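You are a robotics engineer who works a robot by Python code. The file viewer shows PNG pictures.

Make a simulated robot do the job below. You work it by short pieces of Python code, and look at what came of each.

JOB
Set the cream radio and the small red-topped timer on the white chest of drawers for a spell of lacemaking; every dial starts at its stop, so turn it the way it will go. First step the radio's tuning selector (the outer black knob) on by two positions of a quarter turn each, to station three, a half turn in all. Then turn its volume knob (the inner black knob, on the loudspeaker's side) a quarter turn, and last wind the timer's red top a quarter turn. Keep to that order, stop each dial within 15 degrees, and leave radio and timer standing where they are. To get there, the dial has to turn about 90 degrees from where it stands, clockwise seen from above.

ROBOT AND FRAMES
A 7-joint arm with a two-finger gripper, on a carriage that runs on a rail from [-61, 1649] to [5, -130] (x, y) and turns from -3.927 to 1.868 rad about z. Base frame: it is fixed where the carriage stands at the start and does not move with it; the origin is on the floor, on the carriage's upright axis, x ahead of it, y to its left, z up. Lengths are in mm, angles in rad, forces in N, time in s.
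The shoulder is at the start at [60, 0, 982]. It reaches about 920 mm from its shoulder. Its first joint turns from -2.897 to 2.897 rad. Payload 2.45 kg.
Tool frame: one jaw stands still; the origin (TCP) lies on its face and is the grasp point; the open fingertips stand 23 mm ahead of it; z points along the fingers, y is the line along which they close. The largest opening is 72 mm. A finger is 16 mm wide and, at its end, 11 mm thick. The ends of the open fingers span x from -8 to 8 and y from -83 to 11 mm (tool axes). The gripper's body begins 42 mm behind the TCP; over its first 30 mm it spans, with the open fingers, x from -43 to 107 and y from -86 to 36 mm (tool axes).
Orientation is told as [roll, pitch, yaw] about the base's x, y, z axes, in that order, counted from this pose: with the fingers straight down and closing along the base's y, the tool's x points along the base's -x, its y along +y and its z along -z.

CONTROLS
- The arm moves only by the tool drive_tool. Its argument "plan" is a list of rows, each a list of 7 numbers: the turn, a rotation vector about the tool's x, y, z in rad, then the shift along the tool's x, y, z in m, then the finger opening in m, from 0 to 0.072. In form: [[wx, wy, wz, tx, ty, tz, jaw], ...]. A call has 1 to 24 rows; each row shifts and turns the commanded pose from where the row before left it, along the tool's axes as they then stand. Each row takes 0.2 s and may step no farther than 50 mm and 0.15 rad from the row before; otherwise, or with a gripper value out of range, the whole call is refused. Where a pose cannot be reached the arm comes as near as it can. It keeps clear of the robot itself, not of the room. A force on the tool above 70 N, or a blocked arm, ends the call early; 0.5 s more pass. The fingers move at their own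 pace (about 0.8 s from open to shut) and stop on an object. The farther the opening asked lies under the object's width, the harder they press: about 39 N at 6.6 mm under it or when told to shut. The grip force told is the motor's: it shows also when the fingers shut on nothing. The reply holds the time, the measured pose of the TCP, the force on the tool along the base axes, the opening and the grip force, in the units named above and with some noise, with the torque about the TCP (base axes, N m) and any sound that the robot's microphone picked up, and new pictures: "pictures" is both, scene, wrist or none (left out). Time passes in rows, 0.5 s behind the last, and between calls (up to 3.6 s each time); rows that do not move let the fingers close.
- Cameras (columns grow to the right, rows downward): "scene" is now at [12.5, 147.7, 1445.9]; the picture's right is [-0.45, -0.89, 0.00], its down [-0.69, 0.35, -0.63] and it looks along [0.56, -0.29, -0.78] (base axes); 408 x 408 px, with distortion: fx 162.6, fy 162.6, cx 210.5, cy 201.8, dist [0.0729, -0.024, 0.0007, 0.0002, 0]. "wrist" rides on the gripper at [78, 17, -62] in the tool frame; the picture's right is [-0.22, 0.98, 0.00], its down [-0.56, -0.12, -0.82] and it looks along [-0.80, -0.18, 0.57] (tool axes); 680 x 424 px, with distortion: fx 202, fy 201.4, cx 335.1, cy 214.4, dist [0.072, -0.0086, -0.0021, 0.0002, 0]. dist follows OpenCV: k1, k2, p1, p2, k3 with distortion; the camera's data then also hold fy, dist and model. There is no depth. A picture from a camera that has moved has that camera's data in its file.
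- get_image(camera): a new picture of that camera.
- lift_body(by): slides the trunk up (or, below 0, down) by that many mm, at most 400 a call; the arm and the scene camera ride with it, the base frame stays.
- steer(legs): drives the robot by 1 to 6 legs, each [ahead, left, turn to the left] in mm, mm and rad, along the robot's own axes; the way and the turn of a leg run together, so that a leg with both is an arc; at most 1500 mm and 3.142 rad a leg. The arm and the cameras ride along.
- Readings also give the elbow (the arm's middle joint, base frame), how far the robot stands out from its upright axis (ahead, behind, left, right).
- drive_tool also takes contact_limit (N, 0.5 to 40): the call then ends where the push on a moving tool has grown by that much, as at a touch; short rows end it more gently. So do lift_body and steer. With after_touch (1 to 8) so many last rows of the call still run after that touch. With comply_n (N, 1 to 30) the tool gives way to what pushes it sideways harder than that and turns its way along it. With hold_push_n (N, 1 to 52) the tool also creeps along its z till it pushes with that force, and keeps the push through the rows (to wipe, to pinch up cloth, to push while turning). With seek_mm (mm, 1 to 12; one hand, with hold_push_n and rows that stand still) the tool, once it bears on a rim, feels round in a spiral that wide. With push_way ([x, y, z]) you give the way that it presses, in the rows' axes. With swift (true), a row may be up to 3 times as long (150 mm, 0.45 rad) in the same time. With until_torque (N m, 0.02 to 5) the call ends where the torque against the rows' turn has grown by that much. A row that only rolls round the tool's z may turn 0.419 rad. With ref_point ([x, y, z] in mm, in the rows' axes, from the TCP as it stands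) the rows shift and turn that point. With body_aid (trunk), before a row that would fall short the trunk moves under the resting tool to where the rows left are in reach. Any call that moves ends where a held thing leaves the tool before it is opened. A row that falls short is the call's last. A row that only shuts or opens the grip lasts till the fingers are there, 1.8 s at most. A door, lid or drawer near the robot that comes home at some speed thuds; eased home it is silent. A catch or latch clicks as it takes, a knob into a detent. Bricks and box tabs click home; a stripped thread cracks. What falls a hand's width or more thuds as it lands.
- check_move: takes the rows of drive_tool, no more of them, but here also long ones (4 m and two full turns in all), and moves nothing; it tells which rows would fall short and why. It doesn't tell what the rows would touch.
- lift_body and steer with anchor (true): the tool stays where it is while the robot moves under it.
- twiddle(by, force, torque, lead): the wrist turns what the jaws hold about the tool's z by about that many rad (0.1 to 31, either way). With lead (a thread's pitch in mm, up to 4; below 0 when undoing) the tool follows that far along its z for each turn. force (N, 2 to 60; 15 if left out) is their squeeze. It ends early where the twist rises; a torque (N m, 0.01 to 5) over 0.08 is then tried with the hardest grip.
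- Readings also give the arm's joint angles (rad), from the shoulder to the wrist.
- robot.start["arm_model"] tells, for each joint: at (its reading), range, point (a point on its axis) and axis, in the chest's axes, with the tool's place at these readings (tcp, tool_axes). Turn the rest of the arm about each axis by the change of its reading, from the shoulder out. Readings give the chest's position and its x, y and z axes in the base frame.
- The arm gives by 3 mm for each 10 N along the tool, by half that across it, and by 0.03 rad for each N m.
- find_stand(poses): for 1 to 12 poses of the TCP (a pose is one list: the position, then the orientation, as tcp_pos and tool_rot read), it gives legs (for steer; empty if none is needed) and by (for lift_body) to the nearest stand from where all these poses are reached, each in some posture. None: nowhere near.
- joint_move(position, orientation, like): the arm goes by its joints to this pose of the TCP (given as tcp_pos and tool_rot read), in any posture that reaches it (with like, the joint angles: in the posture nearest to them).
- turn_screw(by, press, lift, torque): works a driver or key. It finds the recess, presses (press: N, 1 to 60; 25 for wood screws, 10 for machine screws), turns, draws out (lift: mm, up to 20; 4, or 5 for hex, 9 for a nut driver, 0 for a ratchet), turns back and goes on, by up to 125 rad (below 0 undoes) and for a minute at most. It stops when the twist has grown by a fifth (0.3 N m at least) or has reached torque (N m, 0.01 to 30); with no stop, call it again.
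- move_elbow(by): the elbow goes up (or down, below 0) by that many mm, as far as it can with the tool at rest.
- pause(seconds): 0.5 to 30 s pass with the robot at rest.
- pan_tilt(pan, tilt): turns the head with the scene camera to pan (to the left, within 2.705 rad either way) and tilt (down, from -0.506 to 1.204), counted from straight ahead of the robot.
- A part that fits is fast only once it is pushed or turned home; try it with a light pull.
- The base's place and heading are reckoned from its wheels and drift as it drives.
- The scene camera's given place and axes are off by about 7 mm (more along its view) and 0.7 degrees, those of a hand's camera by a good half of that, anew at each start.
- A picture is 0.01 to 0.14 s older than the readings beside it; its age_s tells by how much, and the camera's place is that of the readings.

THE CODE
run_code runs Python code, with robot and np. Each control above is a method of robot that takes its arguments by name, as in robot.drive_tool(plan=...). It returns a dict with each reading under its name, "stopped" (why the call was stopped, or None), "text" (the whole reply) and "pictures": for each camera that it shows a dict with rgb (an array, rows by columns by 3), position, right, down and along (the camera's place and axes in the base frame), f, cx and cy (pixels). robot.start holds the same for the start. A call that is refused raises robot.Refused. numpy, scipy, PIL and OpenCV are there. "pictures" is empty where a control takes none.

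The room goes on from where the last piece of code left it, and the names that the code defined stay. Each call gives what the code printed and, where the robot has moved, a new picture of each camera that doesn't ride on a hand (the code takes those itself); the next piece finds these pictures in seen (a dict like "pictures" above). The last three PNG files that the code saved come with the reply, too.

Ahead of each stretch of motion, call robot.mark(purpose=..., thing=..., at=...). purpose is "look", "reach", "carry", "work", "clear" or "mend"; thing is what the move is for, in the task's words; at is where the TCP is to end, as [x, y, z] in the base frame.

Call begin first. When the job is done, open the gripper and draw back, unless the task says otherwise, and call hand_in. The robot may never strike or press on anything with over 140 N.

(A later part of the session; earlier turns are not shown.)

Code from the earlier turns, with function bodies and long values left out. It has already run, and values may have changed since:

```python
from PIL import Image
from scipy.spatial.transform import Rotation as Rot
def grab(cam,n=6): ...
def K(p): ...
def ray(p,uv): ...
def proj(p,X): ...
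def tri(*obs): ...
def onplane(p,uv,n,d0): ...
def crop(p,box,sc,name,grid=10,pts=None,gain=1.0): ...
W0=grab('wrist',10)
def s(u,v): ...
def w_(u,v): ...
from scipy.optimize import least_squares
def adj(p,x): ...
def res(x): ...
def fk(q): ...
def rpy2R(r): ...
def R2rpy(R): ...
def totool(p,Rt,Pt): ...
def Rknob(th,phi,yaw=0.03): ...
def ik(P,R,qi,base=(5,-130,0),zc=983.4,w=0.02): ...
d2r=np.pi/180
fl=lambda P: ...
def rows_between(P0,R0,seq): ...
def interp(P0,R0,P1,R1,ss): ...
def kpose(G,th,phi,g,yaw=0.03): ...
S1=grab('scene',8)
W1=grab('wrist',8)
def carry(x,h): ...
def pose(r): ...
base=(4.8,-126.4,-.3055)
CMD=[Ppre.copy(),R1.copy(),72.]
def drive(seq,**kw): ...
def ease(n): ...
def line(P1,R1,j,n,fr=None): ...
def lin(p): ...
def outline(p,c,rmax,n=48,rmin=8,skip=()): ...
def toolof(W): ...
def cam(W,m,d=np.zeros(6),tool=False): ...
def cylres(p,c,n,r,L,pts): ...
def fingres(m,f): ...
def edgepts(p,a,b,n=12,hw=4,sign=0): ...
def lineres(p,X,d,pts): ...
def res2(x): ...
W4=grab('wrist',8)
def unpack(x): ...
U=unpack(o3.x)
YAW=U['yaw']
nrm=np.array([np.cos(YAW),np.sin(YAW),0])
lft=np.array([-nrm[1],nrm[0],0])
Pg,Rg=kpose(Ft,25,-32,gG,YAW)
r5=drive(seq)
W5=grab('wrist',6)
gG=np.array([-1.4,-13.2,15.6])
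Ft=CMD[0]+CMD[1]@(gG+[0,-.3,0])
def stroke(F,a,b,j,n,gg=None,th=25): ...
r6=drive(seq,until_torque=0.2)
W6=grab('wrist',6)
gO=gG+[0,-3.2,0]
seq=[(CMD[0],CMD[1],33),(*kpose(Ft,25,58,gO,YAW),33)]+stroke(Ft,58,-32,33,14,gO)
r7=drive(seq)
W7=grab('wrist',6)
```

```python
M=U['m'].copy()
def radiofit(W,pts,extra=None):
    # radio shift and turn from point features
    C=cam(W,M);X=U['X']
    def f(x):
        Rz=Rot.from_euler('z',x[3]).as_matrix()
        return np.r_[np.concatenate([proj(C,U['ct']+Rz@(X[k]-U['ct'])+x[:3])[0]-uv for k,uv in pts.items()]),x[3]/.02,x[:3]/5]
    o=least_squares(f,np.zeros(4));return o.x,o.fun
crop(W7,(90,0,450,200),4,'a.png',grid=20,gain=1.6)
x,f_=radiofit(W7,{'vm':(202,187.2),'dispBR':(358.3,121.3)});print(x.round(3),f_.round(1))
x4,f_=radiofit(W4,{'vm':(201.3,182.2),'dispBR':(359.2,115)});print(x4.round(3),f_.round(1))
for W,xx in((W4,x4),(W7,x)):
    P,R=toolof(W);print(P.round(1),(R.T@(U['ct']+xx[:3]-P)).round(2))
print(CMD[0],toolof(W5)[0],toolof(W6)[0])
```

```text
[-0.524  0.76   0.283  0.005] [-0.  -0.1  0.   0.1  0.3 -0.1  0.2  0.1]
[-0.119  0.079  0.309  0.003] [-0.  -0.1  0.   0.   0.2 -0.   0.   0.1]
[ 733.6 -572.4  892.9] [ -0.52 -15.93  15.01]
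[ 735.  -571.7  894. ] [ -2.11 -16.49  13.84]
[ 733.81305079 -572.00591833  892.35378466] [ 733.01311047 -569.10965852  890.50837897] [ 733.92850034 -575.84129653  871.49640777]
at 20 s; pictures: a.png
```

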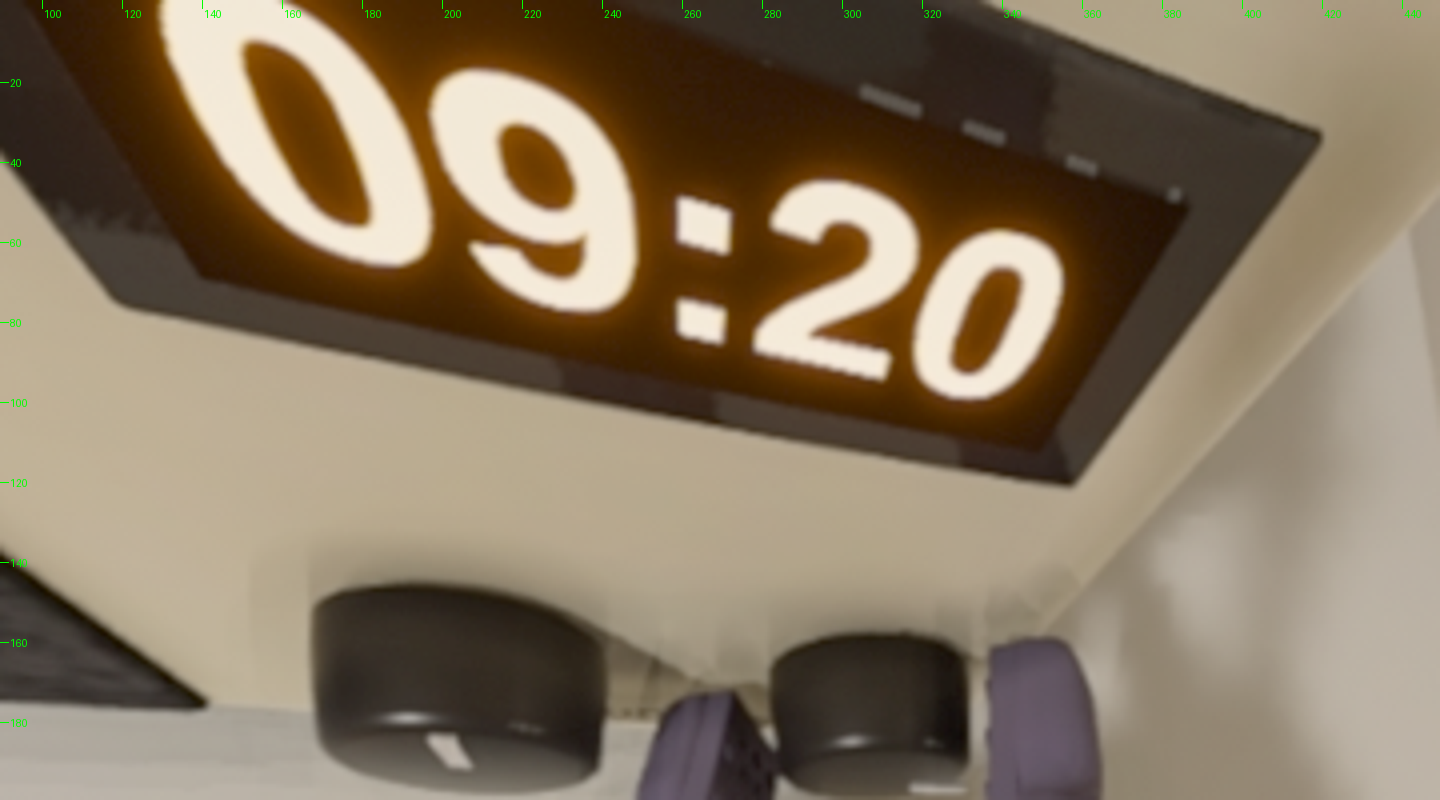

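```python
Pg,Rg=kpose(Ft,25,-32,gG+[0,.2,.3],YAW)
seq=[(P,R,j) for (P,R),j in zip(interp(CMD[0],CMD[1],Pg,Rg,[.7,1,1]),[29,21.5,21.5])]
r8=drive(seq);print(r8['force'],r8['width'],r8['grip_force'])
W8=grab('wrist',4);crop(W8,(170,100,400,260),6,'a.png',gain=1.8)
if r8['stopped'] is None and 25.5<r8['width']<27.5 and np.linalg.norm(r8['force'])<6:
    seq=stroke(Ft,-32,58,21.5,16)
    robot.mark(purpose='work',thing="radio's tuning selector",at=[float(a) for a in seq[-1][0]])
    r9=drive(seq,until_torque=0.25);print(r9['text'])
    W9=grab('wrist',6);crop(W9,(170,100,400,260),6,'b.png',gain=1.8)
```

```text
stopped: None | err [2.3 0.4 0.3] [0.23 0.24 0.03]
[-1.2, 0.2, 0.7] 26.7 23.1
stopped: None | err [ 1.1 -1.8  1.3] [-0.1   0.15  0.22]
clock: 24.8
tcp_pos: [735.0, -577.7, 871.3]
tool_rot: [-1.309, 0.501, 2.114]
force: [-2.0, -1.9, 0.1]
torque: [-0.06, 0.13, 0.06]
width: 26.7
grip_force: 22.6
joint angles: [0.466, 1.403, -0.023, 0.599, 1.15, 1.349, 1.871]
elbow: [351.6, -429.9, 1013.4]
joints allow a turn about the tool's z of: [1.047, -5.061]
trunk travel left (down, up): [-465.0, 125.0]
robot x, y, heading: [5.1, -120.3, -0.311]
stands out: [855.0, 782.0, 1912.0, 387.0]
chest position: [5.0, -126.5, 980.7]
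chest axes: [[0.9536, -0.301, -0.0002], [0.301, 0.9536, 0.0001], [0.0001, -0.0002, 1.0]]
head pan, tilt: [-0.471, 0.887]
heard: click
at 25 s; pictures: scene, a.png, b.png
```

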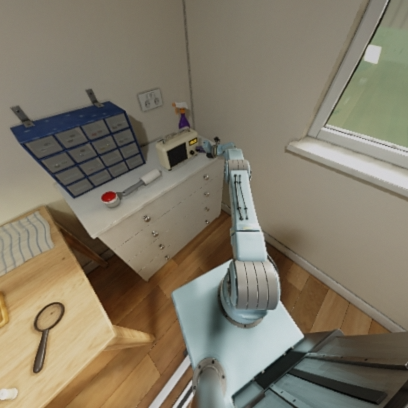

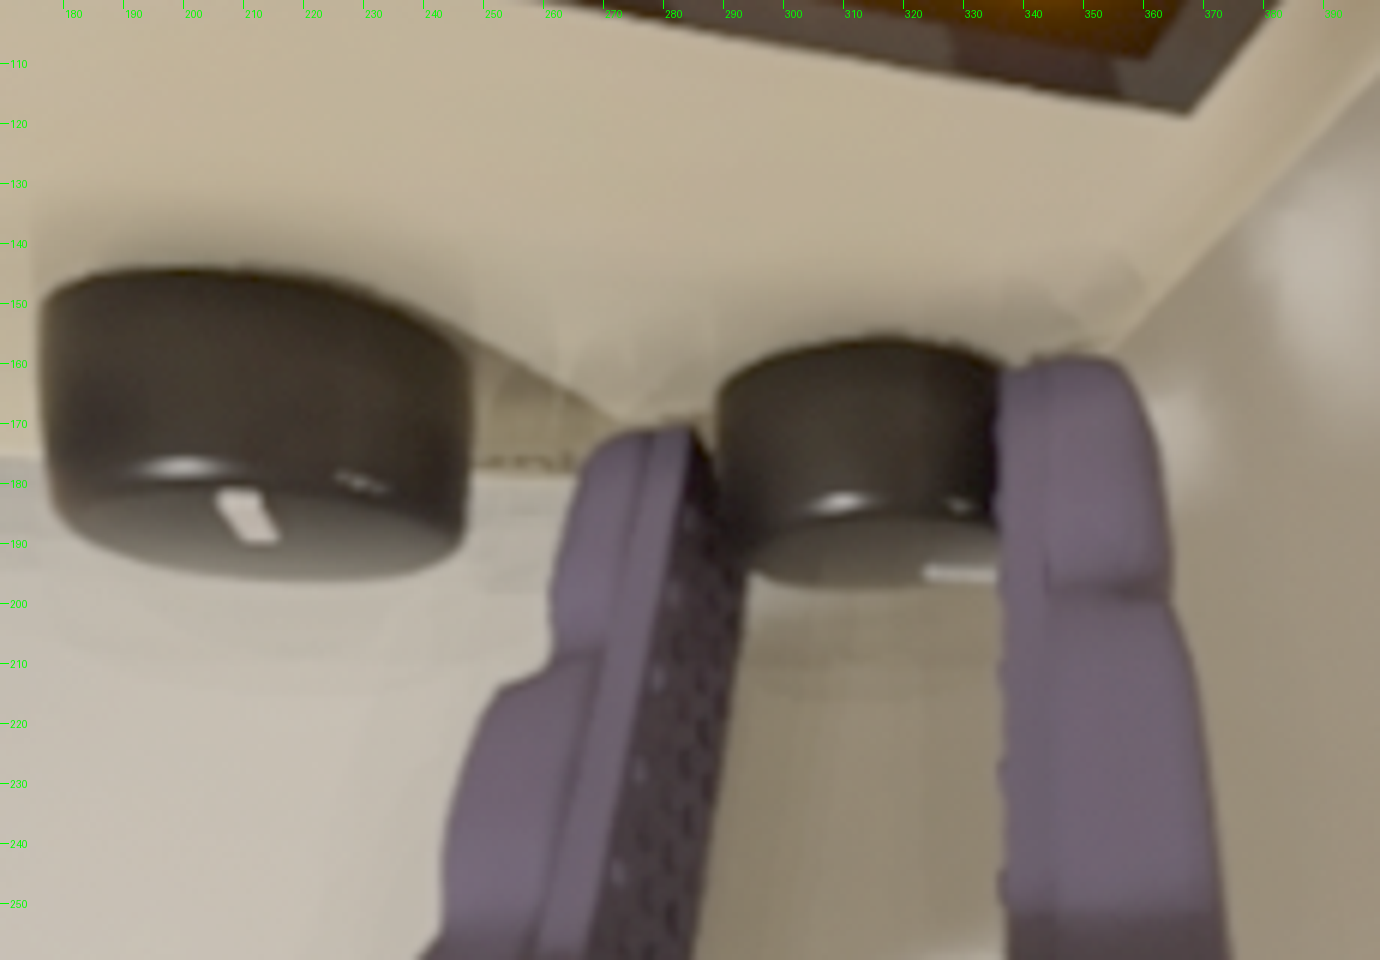

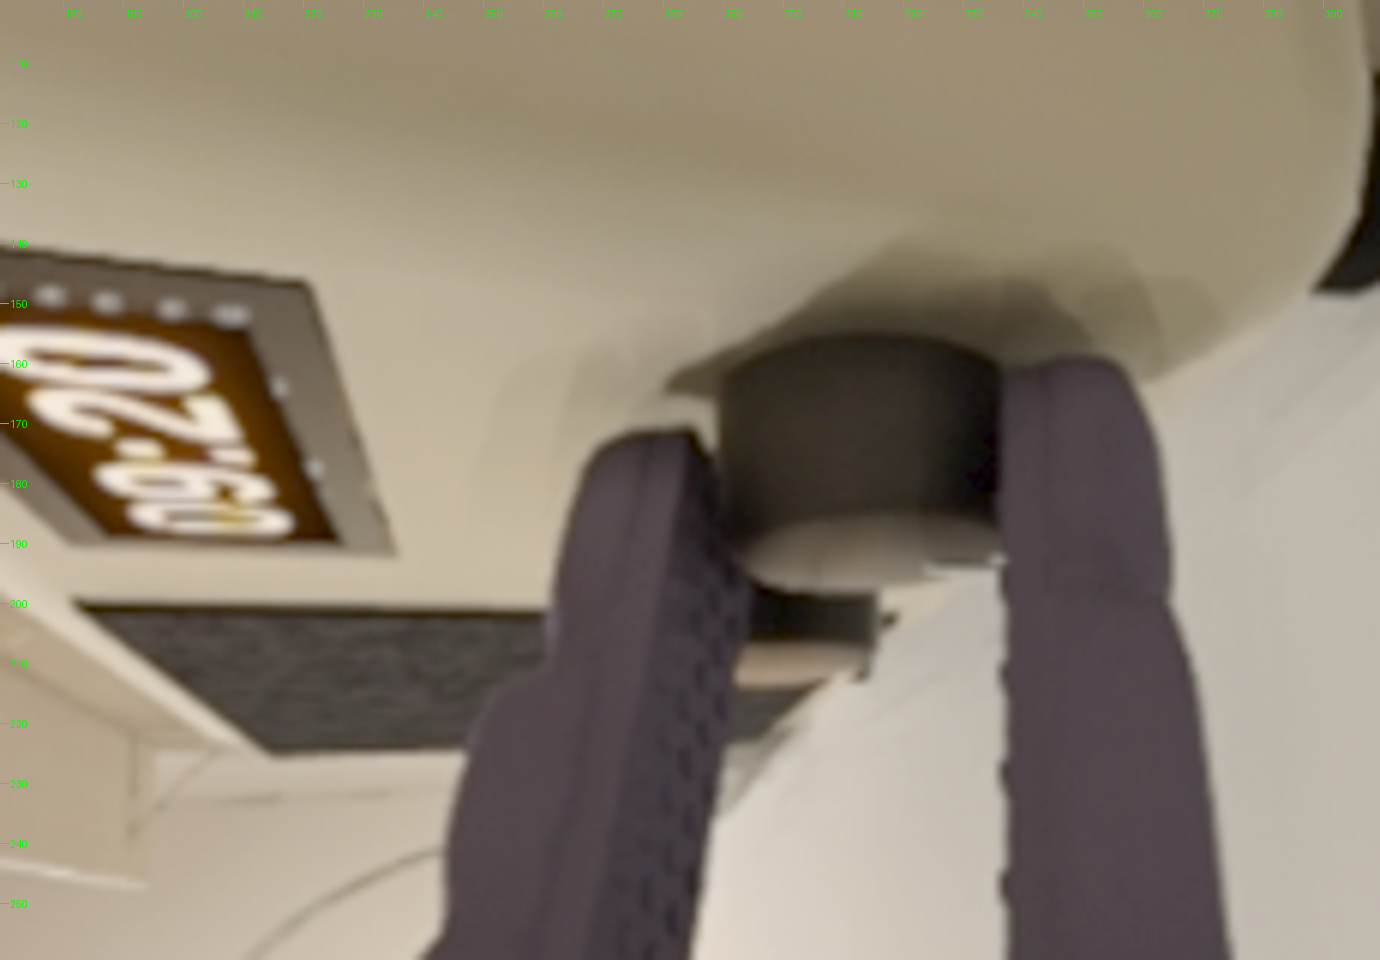

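```python
Fv=Ft+lft*46.8-nrm*0.7
robot.mark(purpose='clear',thing="radio's tuning selector",at=[float(a) for a in kpose(Ft-nrm*18,25,58,gO,YAW)[0]])
seq=[(CMD[0],CMD[1],33),(*kpose(Ft-nrm*2,25,58,gO,YAW),33),(*kpose(Ft-nrm*11,25,56,gO,YAW),33),(*kpose(Ft-nrm*19,25,52,gO,YAW),33)]
n=12
for i in range(1,n+1):
    t=i/n;e=t*t*(3-2*t);e2=.6*t+.4*e
    seq.append((*kpose(Ft+(Fv-Ft)*e-nrm*(20+5*np.sin(np.pi*t)),25,52-84*e2,gO,YAW),33))
robot.mark(purpose='reach',thing="radio's volume knob",at=[float(a) for a in kpose(Fv,25,-32,gG,YAW)[0]])
r10=drive(seq);print(r10['text'])
W10=grab('wrist',6);crop(W10,(230,60,460,220),6,'a.png',gain=1.8)
C=cam(W10,M);print(proj(C,np.array([U['X']['vm'],U['X']['dispBR'],U['X']['dispBL'],U['X']['spkBR']])))
Image.fromarray(W10['rgb']).resize((1360,848),Image.LANCZOS).save('b.png')
```

```text
stopped: None | err [0.2 0.2 1.2] [-0.03  0.03  0.04]
clock: 28.7
tcp_pos: [711.7, -525.8, 893.6]
tool_rot: [0.976, 0.876, -2.257]
force: [-0.3, -0.1, 0.4]
torque: [-0.02, 0.0, 0.01]
width: 33.4
grip_force: 0.1
joint angles: [0.251, 0.97, -0.106, 1.466, 2.204, 0.744, -0.227]
elbow: [363.8, -337.8, 1178.8]
joints allow a turn about the tool's z of: [4.363, -4.189]
trunk travel left (down, up): [-465.0, 125.0]
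robot x, y, heading: [5.1, -120.3, -0.311]
stands out: [822.0, 782.0, 1912.0, 248.0]
chest position: [4.8, -126.4, 980.5]
chest axes: [[0.9536, -0.3011, 0.0001], [0.3011, 0.9536, 0.0001], [-0.0001, 0.0, 1.0]]
head pan, tilt: [-0.471, 0.887]
[[310.07561525 151.75575277]
 [442.80081321  93.5398543 ]
 [305.02222262  58.0386039 ]
 [245.29633618 150.57515202]]
at 29 s; pictures: scene, a.png, b.png
```

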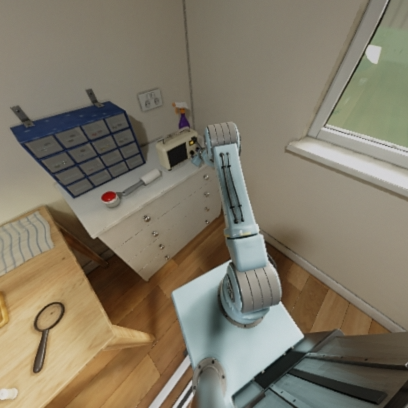

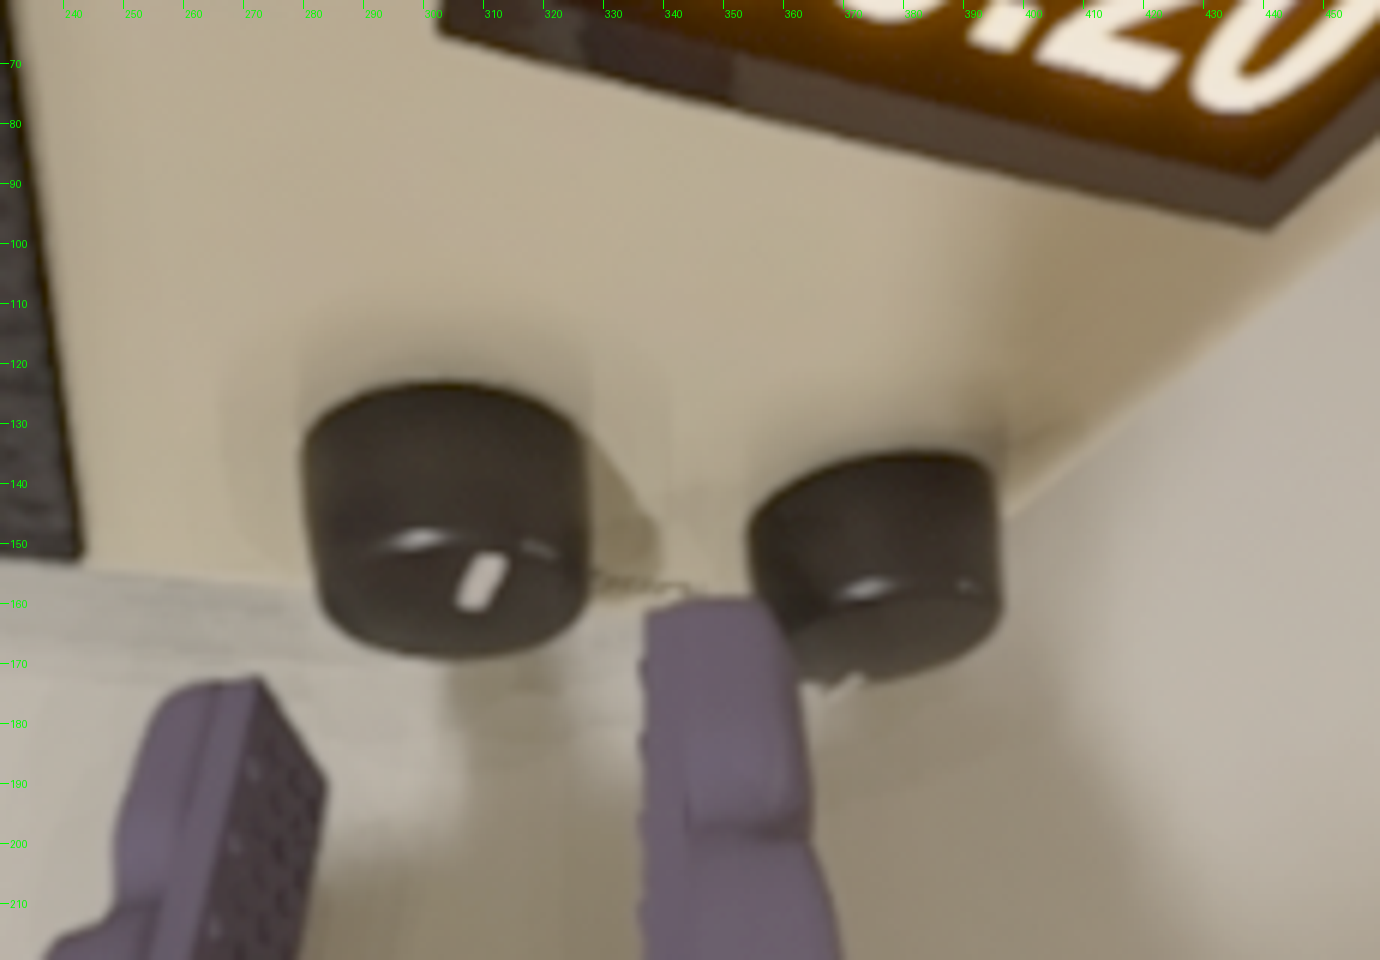

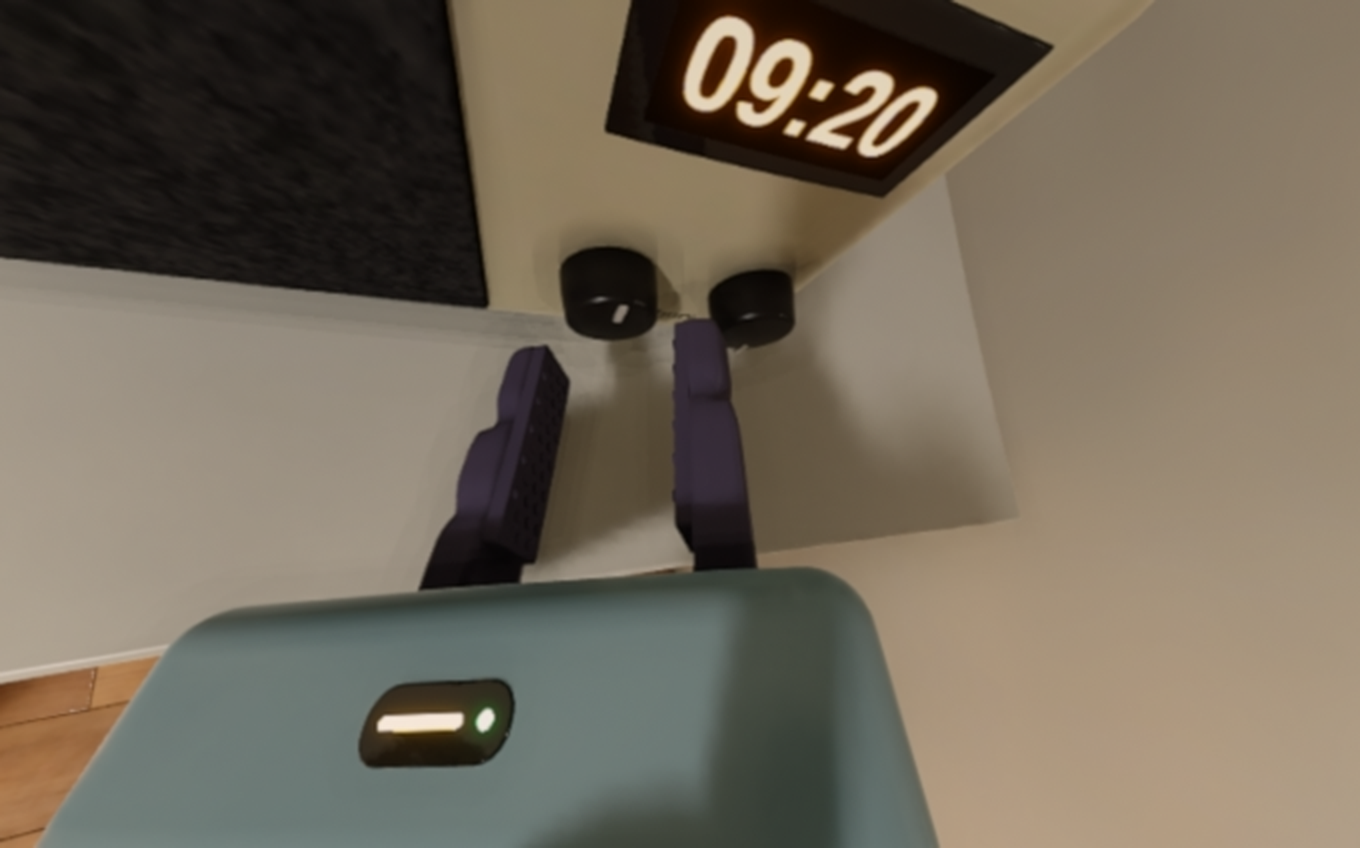

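```python
x,f_=radiofit(W10,{'vm':(309.7,156.3),'dispBR':(441,98),'dispBL':(302.3,65.5),'spkBR':(243.5,153)});print(x.round(3),f_.round(1))
P,R=toolof(W10);Kv=U['ct']+lft*U['sp']+x[:3]-nrm*x[3]*U['sp'];print(Kv,Fv,(R.T@(Kv-P)).round(2),P-CMD[0], R.T@(Fv-CMD[0]))
C=cam(W10,M);ev=outline(W10,(304,146),29,rmin=12)
oo=least_squares(lambda c:(cylres(C,c,nrm,U['r'],U['L'],ev)-.3),Kv,loss='soft_l1');print(oo.x,(R.T@(oo.x-P)).round(2))
```

```text
[-1.954  0.665 -0.788  0.003] [-1.  -0.3 -0.3  0.2  0.6 -0.7  0.6  1.2  0.2 -0.4  0.1 -0.2]
[ 743.06176503 -515.02102287  877.49141215] [ 744.68214717 -515.05074457  876.99602954] [  5.03 -16.96  31.68] [1.13032362 0.07649321 1.63358203] [  7.03862334 -16.30484382  33.77512822]
[ 743.00447927 -514.91771949  877.25223056] [  4.87 -17.17  31.69]
at 29 s; pictures: none, as the robot has not moved
```

```python
Fv=CMD[0]+CMD[1]@np.array([4.95,-17.05,31.7]);print(Fv)
gG=np.array([-1.0,-13.2,15.3]);gO=gG+[0,-3.2,0]
robot.mark(purpose='reach',thing="radio's volume knob",at=[float(a) for a in kpose(Fv,25,-32,gG,YAW)[0]])
seq=[(*kpose(Fv-nrm*a,25,-32,gO,YAW),33) for a in(13,7,2,0)]
r11=drive(seq,contact_limit=4);print(r11['force'])
W11=grab('wrist',4);crop(W11,(230,100,460,260),6,'a.png',gain=1.8)
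P,R=toolof(W11);C=cam(W11,M);ev=outline(W11,(307,174),29,rmin=12);ev=ev[~((ev[:,0]<288)&(ev[:,1]>178))]
oo=least_squares(lambda c:(cylres(C,c,nrm,U['r'],U['L'],ev)-.3),Kv,loss='soft_l1');kt=R.T@(oo.x-P);print(oo.x,kt.round(2))
```

```text
[ 741.95914658 -515.15037735  875.76189513]
stopped: None | err [1.4 0.5 1.4] [ 0.02 -0.1   0.12]
[-0.6, -0.6, -0.5]
[ 743.22287145 -513.49831412  877.32442214] [ -0.1  -16.34  15.32]
at 30 s; pictures: scene, a.png
```

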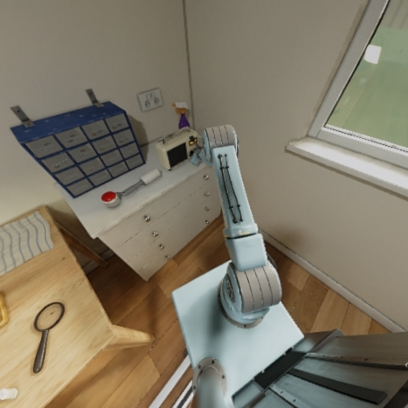

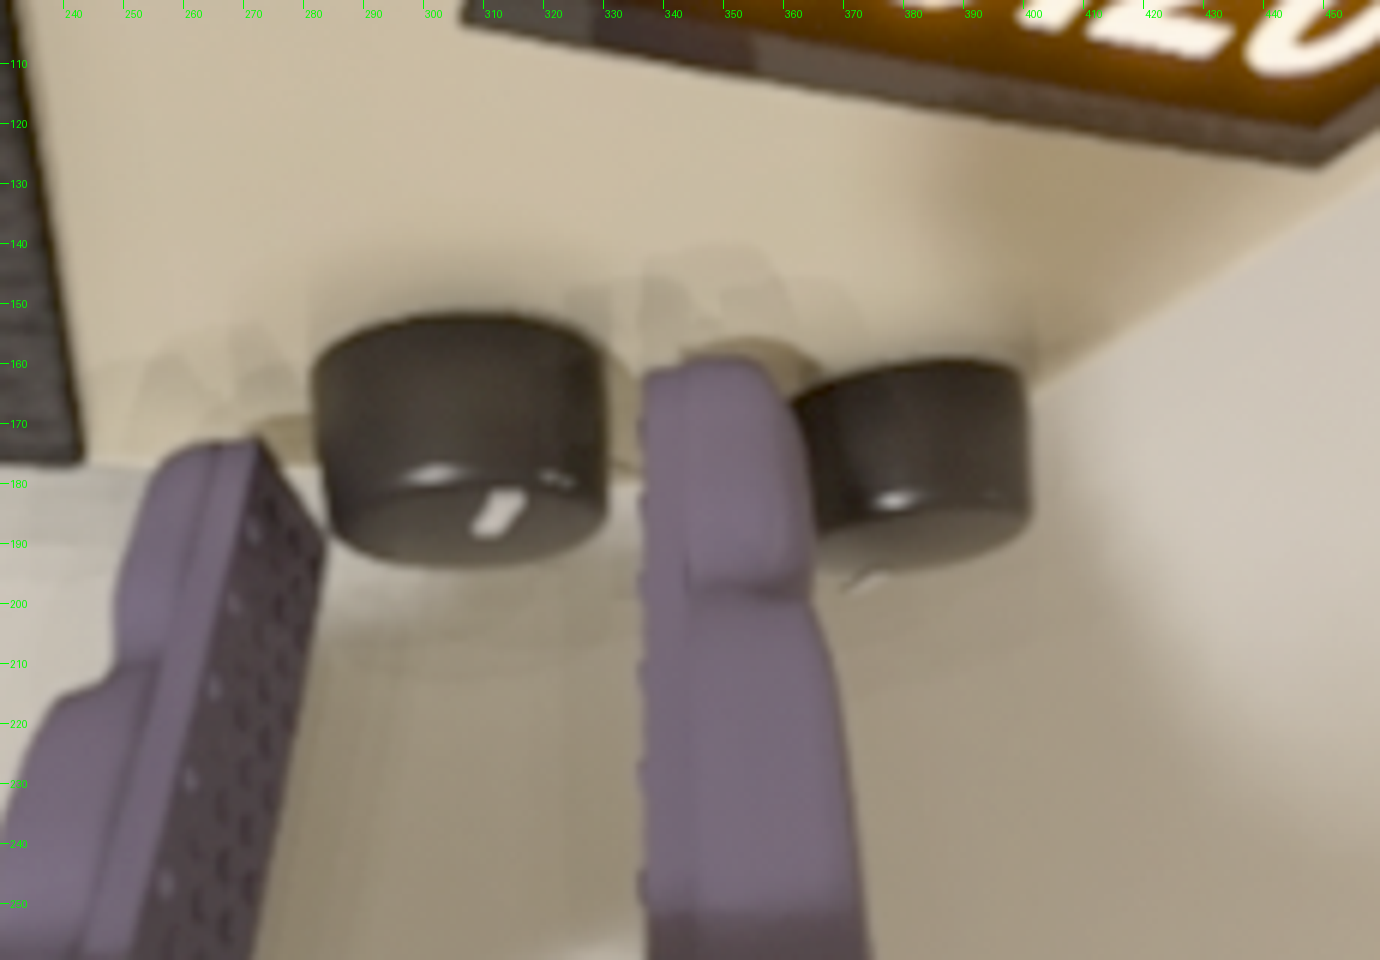

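```python
Fv=CMD[0]+CMD[1]@np.array([-0.6,-16.7,15.6]);gG=np.array([-0.8,-13.25,15.4]);gO=gG+[0,-3.2,0]
Pg,Rg=kpose(Fv,25,-32,gG,YAW)
seq=[(P,R,j) for (P,R),j in zip(interp(CMD[0],CMD[1],Pg,Rg,[.7,1,1]),[29,21.5,21.5])]
r12=drive(seq);print(r12['force'],r12['width'],r12['grip_force'])
W12=grab('wrist',4);crop(W12,(230,100,460,260),6,'a.png',gain=1.8)
if r12['stopped'] is None and 25.5<r12['width']<27.5 and np.linalg.norm(r12['force'])<6:
    seq=stroke(Fv,-32,58,21.5,18)
    robot.mark(purpose='work',thing="radio's volume knob",at=[float(a) for a in seq[-1][0]])
    r13=drive(seq,until_torque=0.2);print(r13['text'])
    W13=grab('wrist',6);crop(W13,(230,100,460,260),6,'b.png',gain=1.8)
    Image.fromarray(W13['rgb']).resize((1360,848),Image.LANCZOS).save('c.png')
```

```text
stopped: None | err [1.5 1.4 0.9] [ 0.06 -0.05  0.38]
[0.2, 3.3, 1.8] 25.9 22.3
stopped: None | err [-1.  -0.8  1.2] [ 0.23  0.06 -0.1 ]
clock: 35.5
tcp_pos: [728.2, -529.2, 869.6]
tool_rot: [-1.314, 0.497, 2.106]
force: [-0.6, -1.1, 0.5]
torque: [0.01, -0.03, 0.1]
width: 25.9
grip_force: 23.0
joint angles: [0.475, 1.253, 0.117, 0.963, 1.21, 1.222, 1.681]
elbow: [344.6, -422.3, 1072.7]
joints allow a turn about the tool's z of: [1.222, -5.76]
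trunk travel left (down, up): [-465.0, 125.0]
robot x, y, heading: [5.1, -120.3, -0.311]
stands out: [836.0, 782.0, 1912.0, 344.0]
chest position: [4.8, -126.4, 980.5]
chest axes: [[0.9536, -0.301, 0.0001], [0.301, 0.9536, 0.0001], [-0.0001, -0.0001, 1.0]]
head pan, tilt: [-0.471, 0.887]
heard: click
at 36 s; pictures: scene, a.png, b.png, c.png
```

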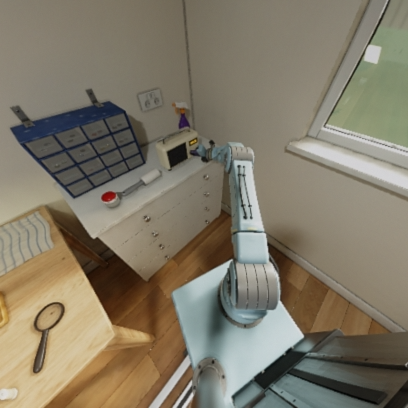

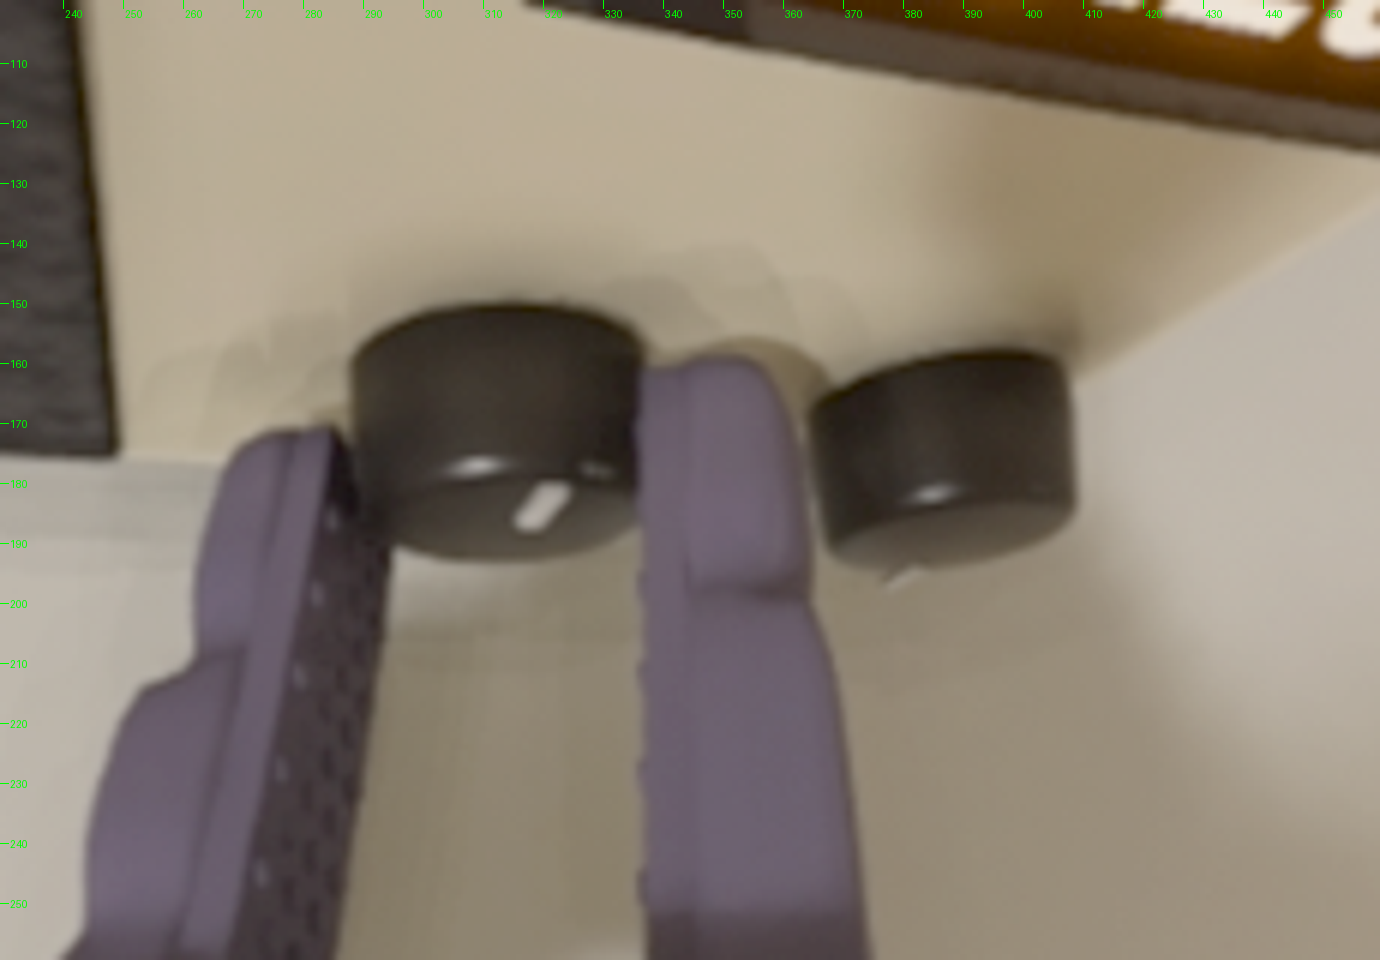

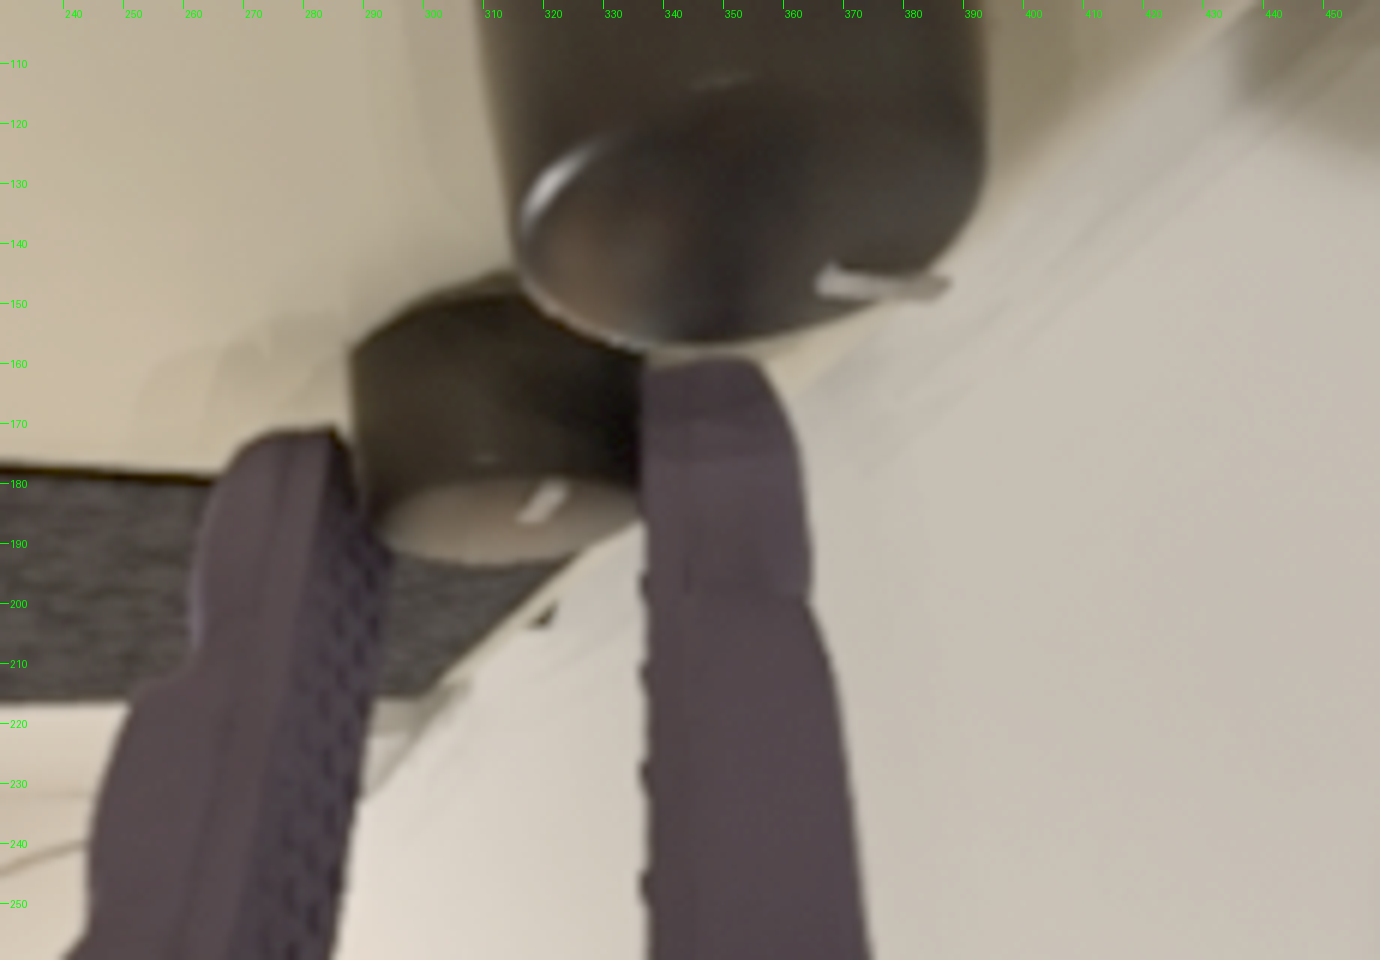

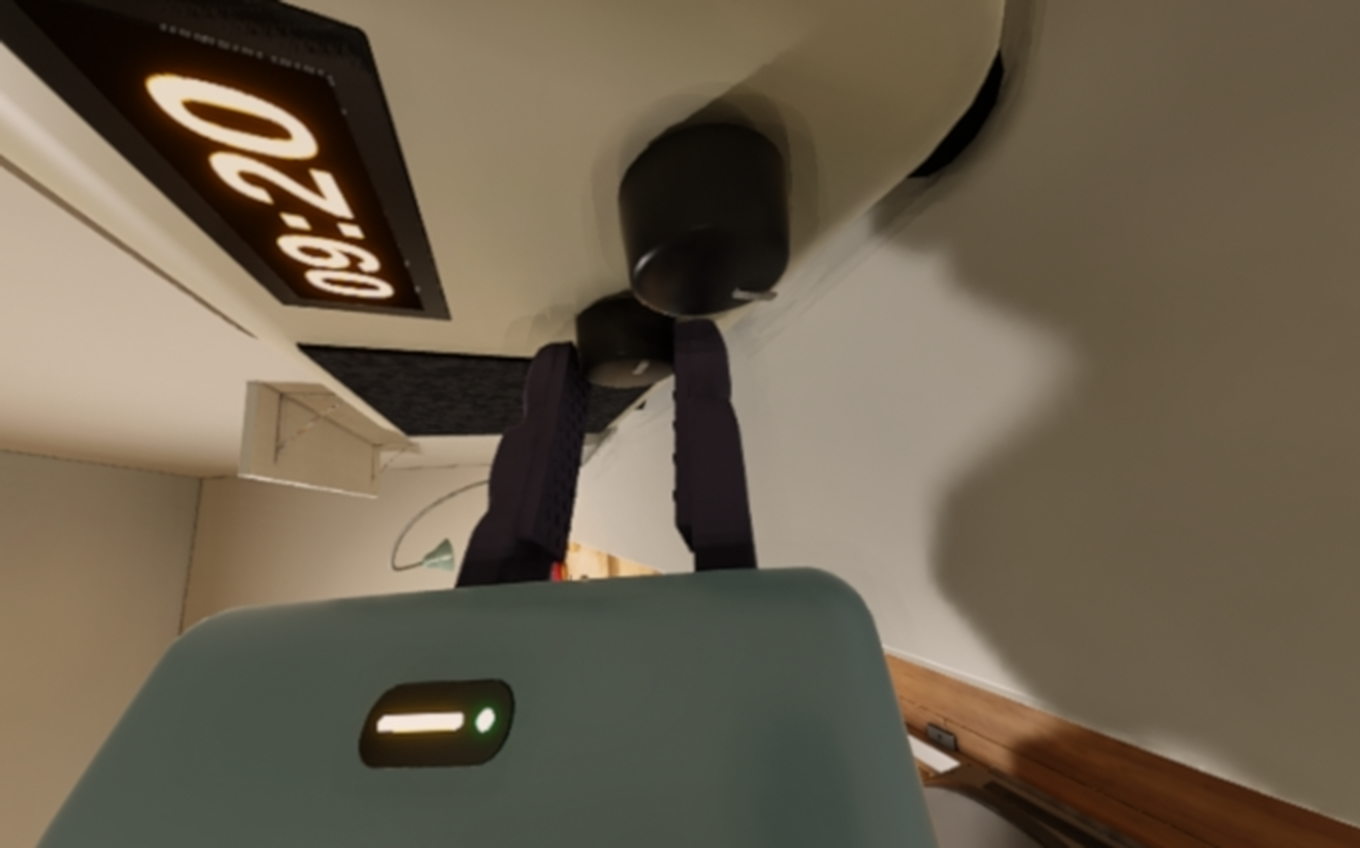

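```python
C0=cam(W0,M);C1=cam(W1,M)
S3=grab('scene',8)
crop(S3,(90,160,175,220),14,'a.png',gain=1.2)
# correct the scene camera with the radio points known from the hand camera
known={'tune':(U['ct']+nrm*5,(198.3,148.8)),'vol':(U['ct']+lft*46.5+nrm*5,(192.6,151.9)),'spkBR':(U['X']['spkBR'],(188.3,157.7)),'FR':(U['X']['FR'],(228.3,149.8)),'kR':(U['X']['kR'],(206.5,176.5))}
def f(x):
    A=adj(S1,x);return np.r_[np.concatenate([(proj(A,X)[0]-uv)/.5 for X,uv in known.values()]),x[:3]/5,x[3:]/.008]
os_=least_squares(f,np.zeros(6));SA=adj(S1,os_.x);print(os_.x.round(3),os_.fun.round(1))
Tm=tri((SA,(109.4,195.3)),(C0,(510.6,258.3)));print('timer',Tm)
for p,a,b in((SA,(102.3,196.8),(116.8,193.7)),(C0,(497.3,259.5),(524,256))):
    d=np.linalg.norm(Tm[0]-p['position']);print('dia',d*np.arccos(ray(p,a)[1]@ray(p,b)[1]))
print('cab',tri((SA,(145.5,162)),(C0,(403.7,267.5))), 'handle tip',tri((SA,(123.3,192.8)),(C0,(486.5,251))))
qc=np.array(r13['joint angles'])
for yaw in(135,90,45,0,-45,-90,-135):
    q,e,pts=ik([745,-10,940],rpy2R([0,0,yaw*d2r]),np.r_[-.4,1.1,0,.7,0,1.3,np.clip(-(yaw-10)*d2r,-2.9,2.9)],base,981);print(yaw,q.round(2),round(e,3), np.linalg.norm(Rot.from_matrix(rpy2R([0,0,yaw*d2r])@CMD[1].T).as_rotvec()).round(2))
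print(qc,CMD[1].round(2))
```

```text
[-1.069e+00  1.405e+00  3.581e+00 -9.000e-03 -1.000e-03  2.000e-03] [-0.5  0.  -0.3  0.1 -0.7 -0.3  0.8 -1.3  0.9  1.4 -0.2  0.3  0.7 -1.1
 -0.2  0.2]
timer (array([736.2, -14.2, 884.3]), [1.2, 1.2])
dia 56.17136138937519
dia 57.98079563306864
cab (array([ 923.3, -284.1,  827. ]), [2.1, 2.1]) handle tip (array([732.3, -66.6, 861.1]), [3.7, 3.7])
135 [-0.53  1.05 -0.1   0.73 -0.4   1.63 -2.69] 0.0 1.35
90 [-0.53  1.05 -0.1   0.73 -0.4   1.63 -1.9 ] 0.0 1.59
45 [-0.53  1.05 -0.1   0.73 -0.4   1.63 -1.12] 0.0 2.06
0 [-0.53  1.05 -0.1   0.73 -0.4   1.63 -0.33] 0.0 2.64
-45 [-0.53  1.05 -0.1   0.73 -0.4   1.63  0.45] 0.0 3.03
-90 [-0.53  1.05 -0.1   0.73 -0.4   1.63  1.24] 0.0 2.43
-135 [-0.53  1.05 -0.1   0.73 -0.4   1.63  2.02] 0.0 1.88
[0.475 1.253 0.117 0.963 1.21  1.222 1.681] [[ 0.45  0.02  0.89]
 [-0.75 -0.53  0.39]
 [ 0.48 -0.85 -0.22]]
at 36 s; pictures: a.png
```

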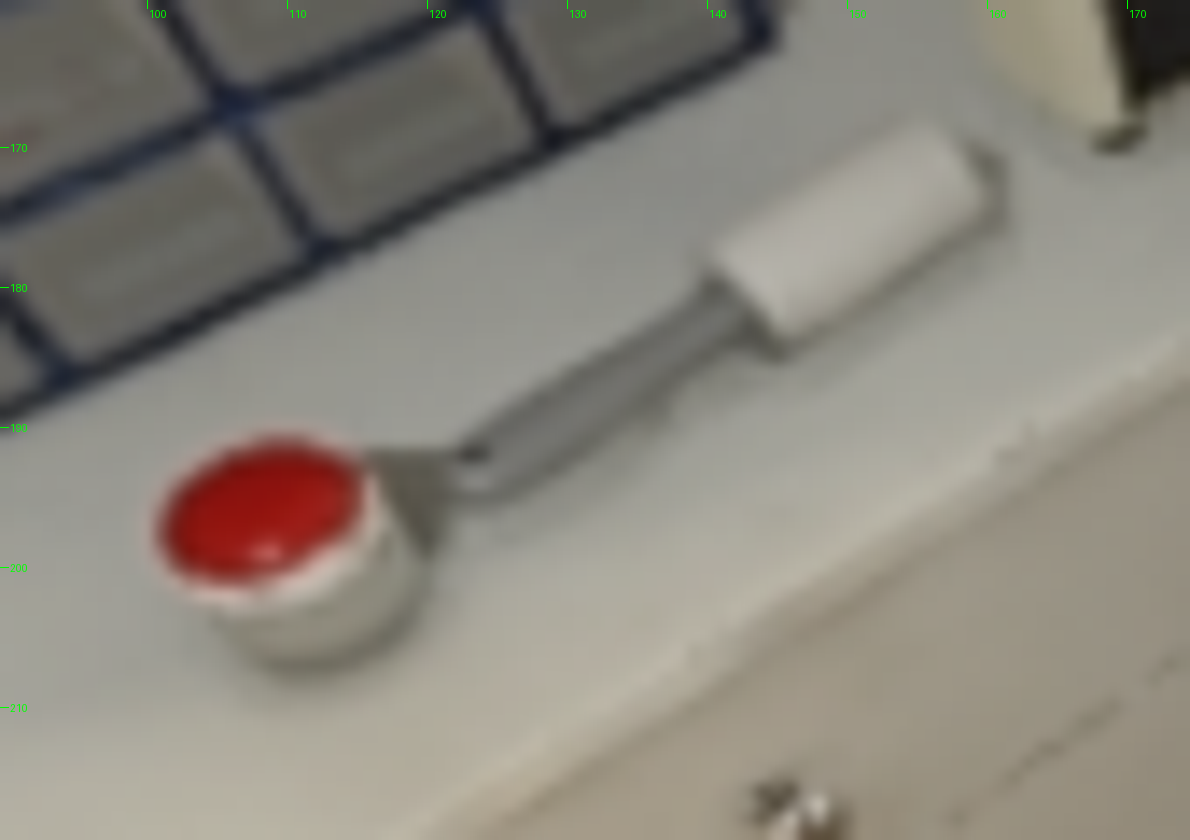

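```python
import itertools
hp=np.array([[x,y,z] for x in(-8,8) for y in(-83,-40,11) for z in(23,-10)]+[[x,y,z] for x in(-43,0,43) for y in(-86,-25,36) for z in(-42,-72)]+[[107,y,z] for y in(-5,40) for z in(-42,-85)]+[[x,y,z] for x in(-50,50) for y in(-50,50) for z in(-110,-180)],float)
boxes={'radio':([742,-595,820],[850,-330,1015]),'chest':([645,-770,0],[1100,125,825]),'roller':([720,-320,820],[800,-60,875]),'cab':([900,-290,820],[1100,110,1120]),'timer':([710,-45,820],[780,17,885])}
def clear(P,R):
    X=P+hp@R.T
    return {k:round(float(np.linalg.norm(np.maximum(np.maximum(np.array(a)-X,X-np.array(b)),0),axis=1).min())) for k,(a,b) in boxes.items()}
Pb,Rb_=kpose(Fv-nrm*115+np.array([0,25,55]),30,15,gO,YAW)
qb,e,_=ik(Pb,Rb_,qc,base,981);print(Pb,qb.round(2),e)
Rtm=rpy2R([0,0,115*d2r]);Tc=np.array([742,-14,880.])
Ptm=Tc+Rtm[:,1]*36+[0,0,75]
qt,e,_=ik(Ptm,Rtm,np.array([-.5,1,0,.8,-.4,1.6,-2.3]),base,981);print(Ptm,qt.round(2),e)
RB0=Rot.from_euler('z',base[2]).as_matrix();b0=np.array([4.8,-126.4,981])
for a in np.linspace(0,1,11):
    p,R,pt=fk(qb+(qt-qb)*a);P=RB0@p+b0;R=RB0@R;print(P.round(0),R[:,2].round(2),clear(P,R))
```

```text
[ 615.15671963 -512.26378345  934.65210482] [0.51 0.79 0.05 1.62 1.38 0.91 0.92] 0.0004158979955795976
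[709.37291967 -29.21425742 955.        ] [-0.49  0.89 -0.02  1.02 -0.4   1.46 -2.26] 0.00013627890642862548
[ 615. -512.  935.] [ 0.86  0.16 -0.48] {'radio': 103, 'chest': 90, 'roller': 154, 'cab': 299, 'timer': 394}
[ 649. -453.  938.] [ 0.8   0.31 -0.52] {'radio': 66, 'chest': 88, 'roller': 109, 'cab': 272, 'timer': 334}
[ 674. -394.  939.] [ 0.7   0.44 -0.57] {'radio': 43, 'chest': 64, 'roller': 78, 'cab': 222, 'timer': 294}
[ 691. -336.  938.] [ 0.57  0.52 -0.63] {'radio': 28, 'chest': 45, 'roller': 50, 'cab': 190, 'timer': 267}
[ 701. -281.  936.] [ 0.44  0.56 -0.7 ] {'radio': 11, 'chest': 37, 'roller': 34, 'cab': 171, 'timer': 218}
[ 706. -231.  934.] [ 0.3   0.56 -0.77] {'radio': 35, 'chest': 39, 'roller': 20, 'cab': 156, 'timer': 166}
[ 709. -185.  933.] [ 0.18  0.51 -0.84] {'radio': 36, 'chest': 47, 'roller': 0, 'cab': 145, 'timer': 123}
[ 709. -142.  934.] [ 0.08  0.41 -0.91] {'radio': 75, 'chest': 61, 'roller': 11, 'cab': 110, 'timer': 83}
[ 709. -103.  937.] [ 0.01  0.29 -0.96] {'radio': 131, 'chest': 78, 'roller': 28, 'cab': 95, 'timer': 53}
[709. -66. 944.] [-0.01  0.15 -0.99] {'radio': 148, 'chest': 94, 'roller': 44, 'cab': 103, 'timer': 38}
[709. -29. 955.] [-0. -0. -1.] {'radio': 188, 'chest': 107, 'roller': 62, 'cab': 94, 'timer': 47}
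at 36 s; pictures: none, as the robot has not moved
```

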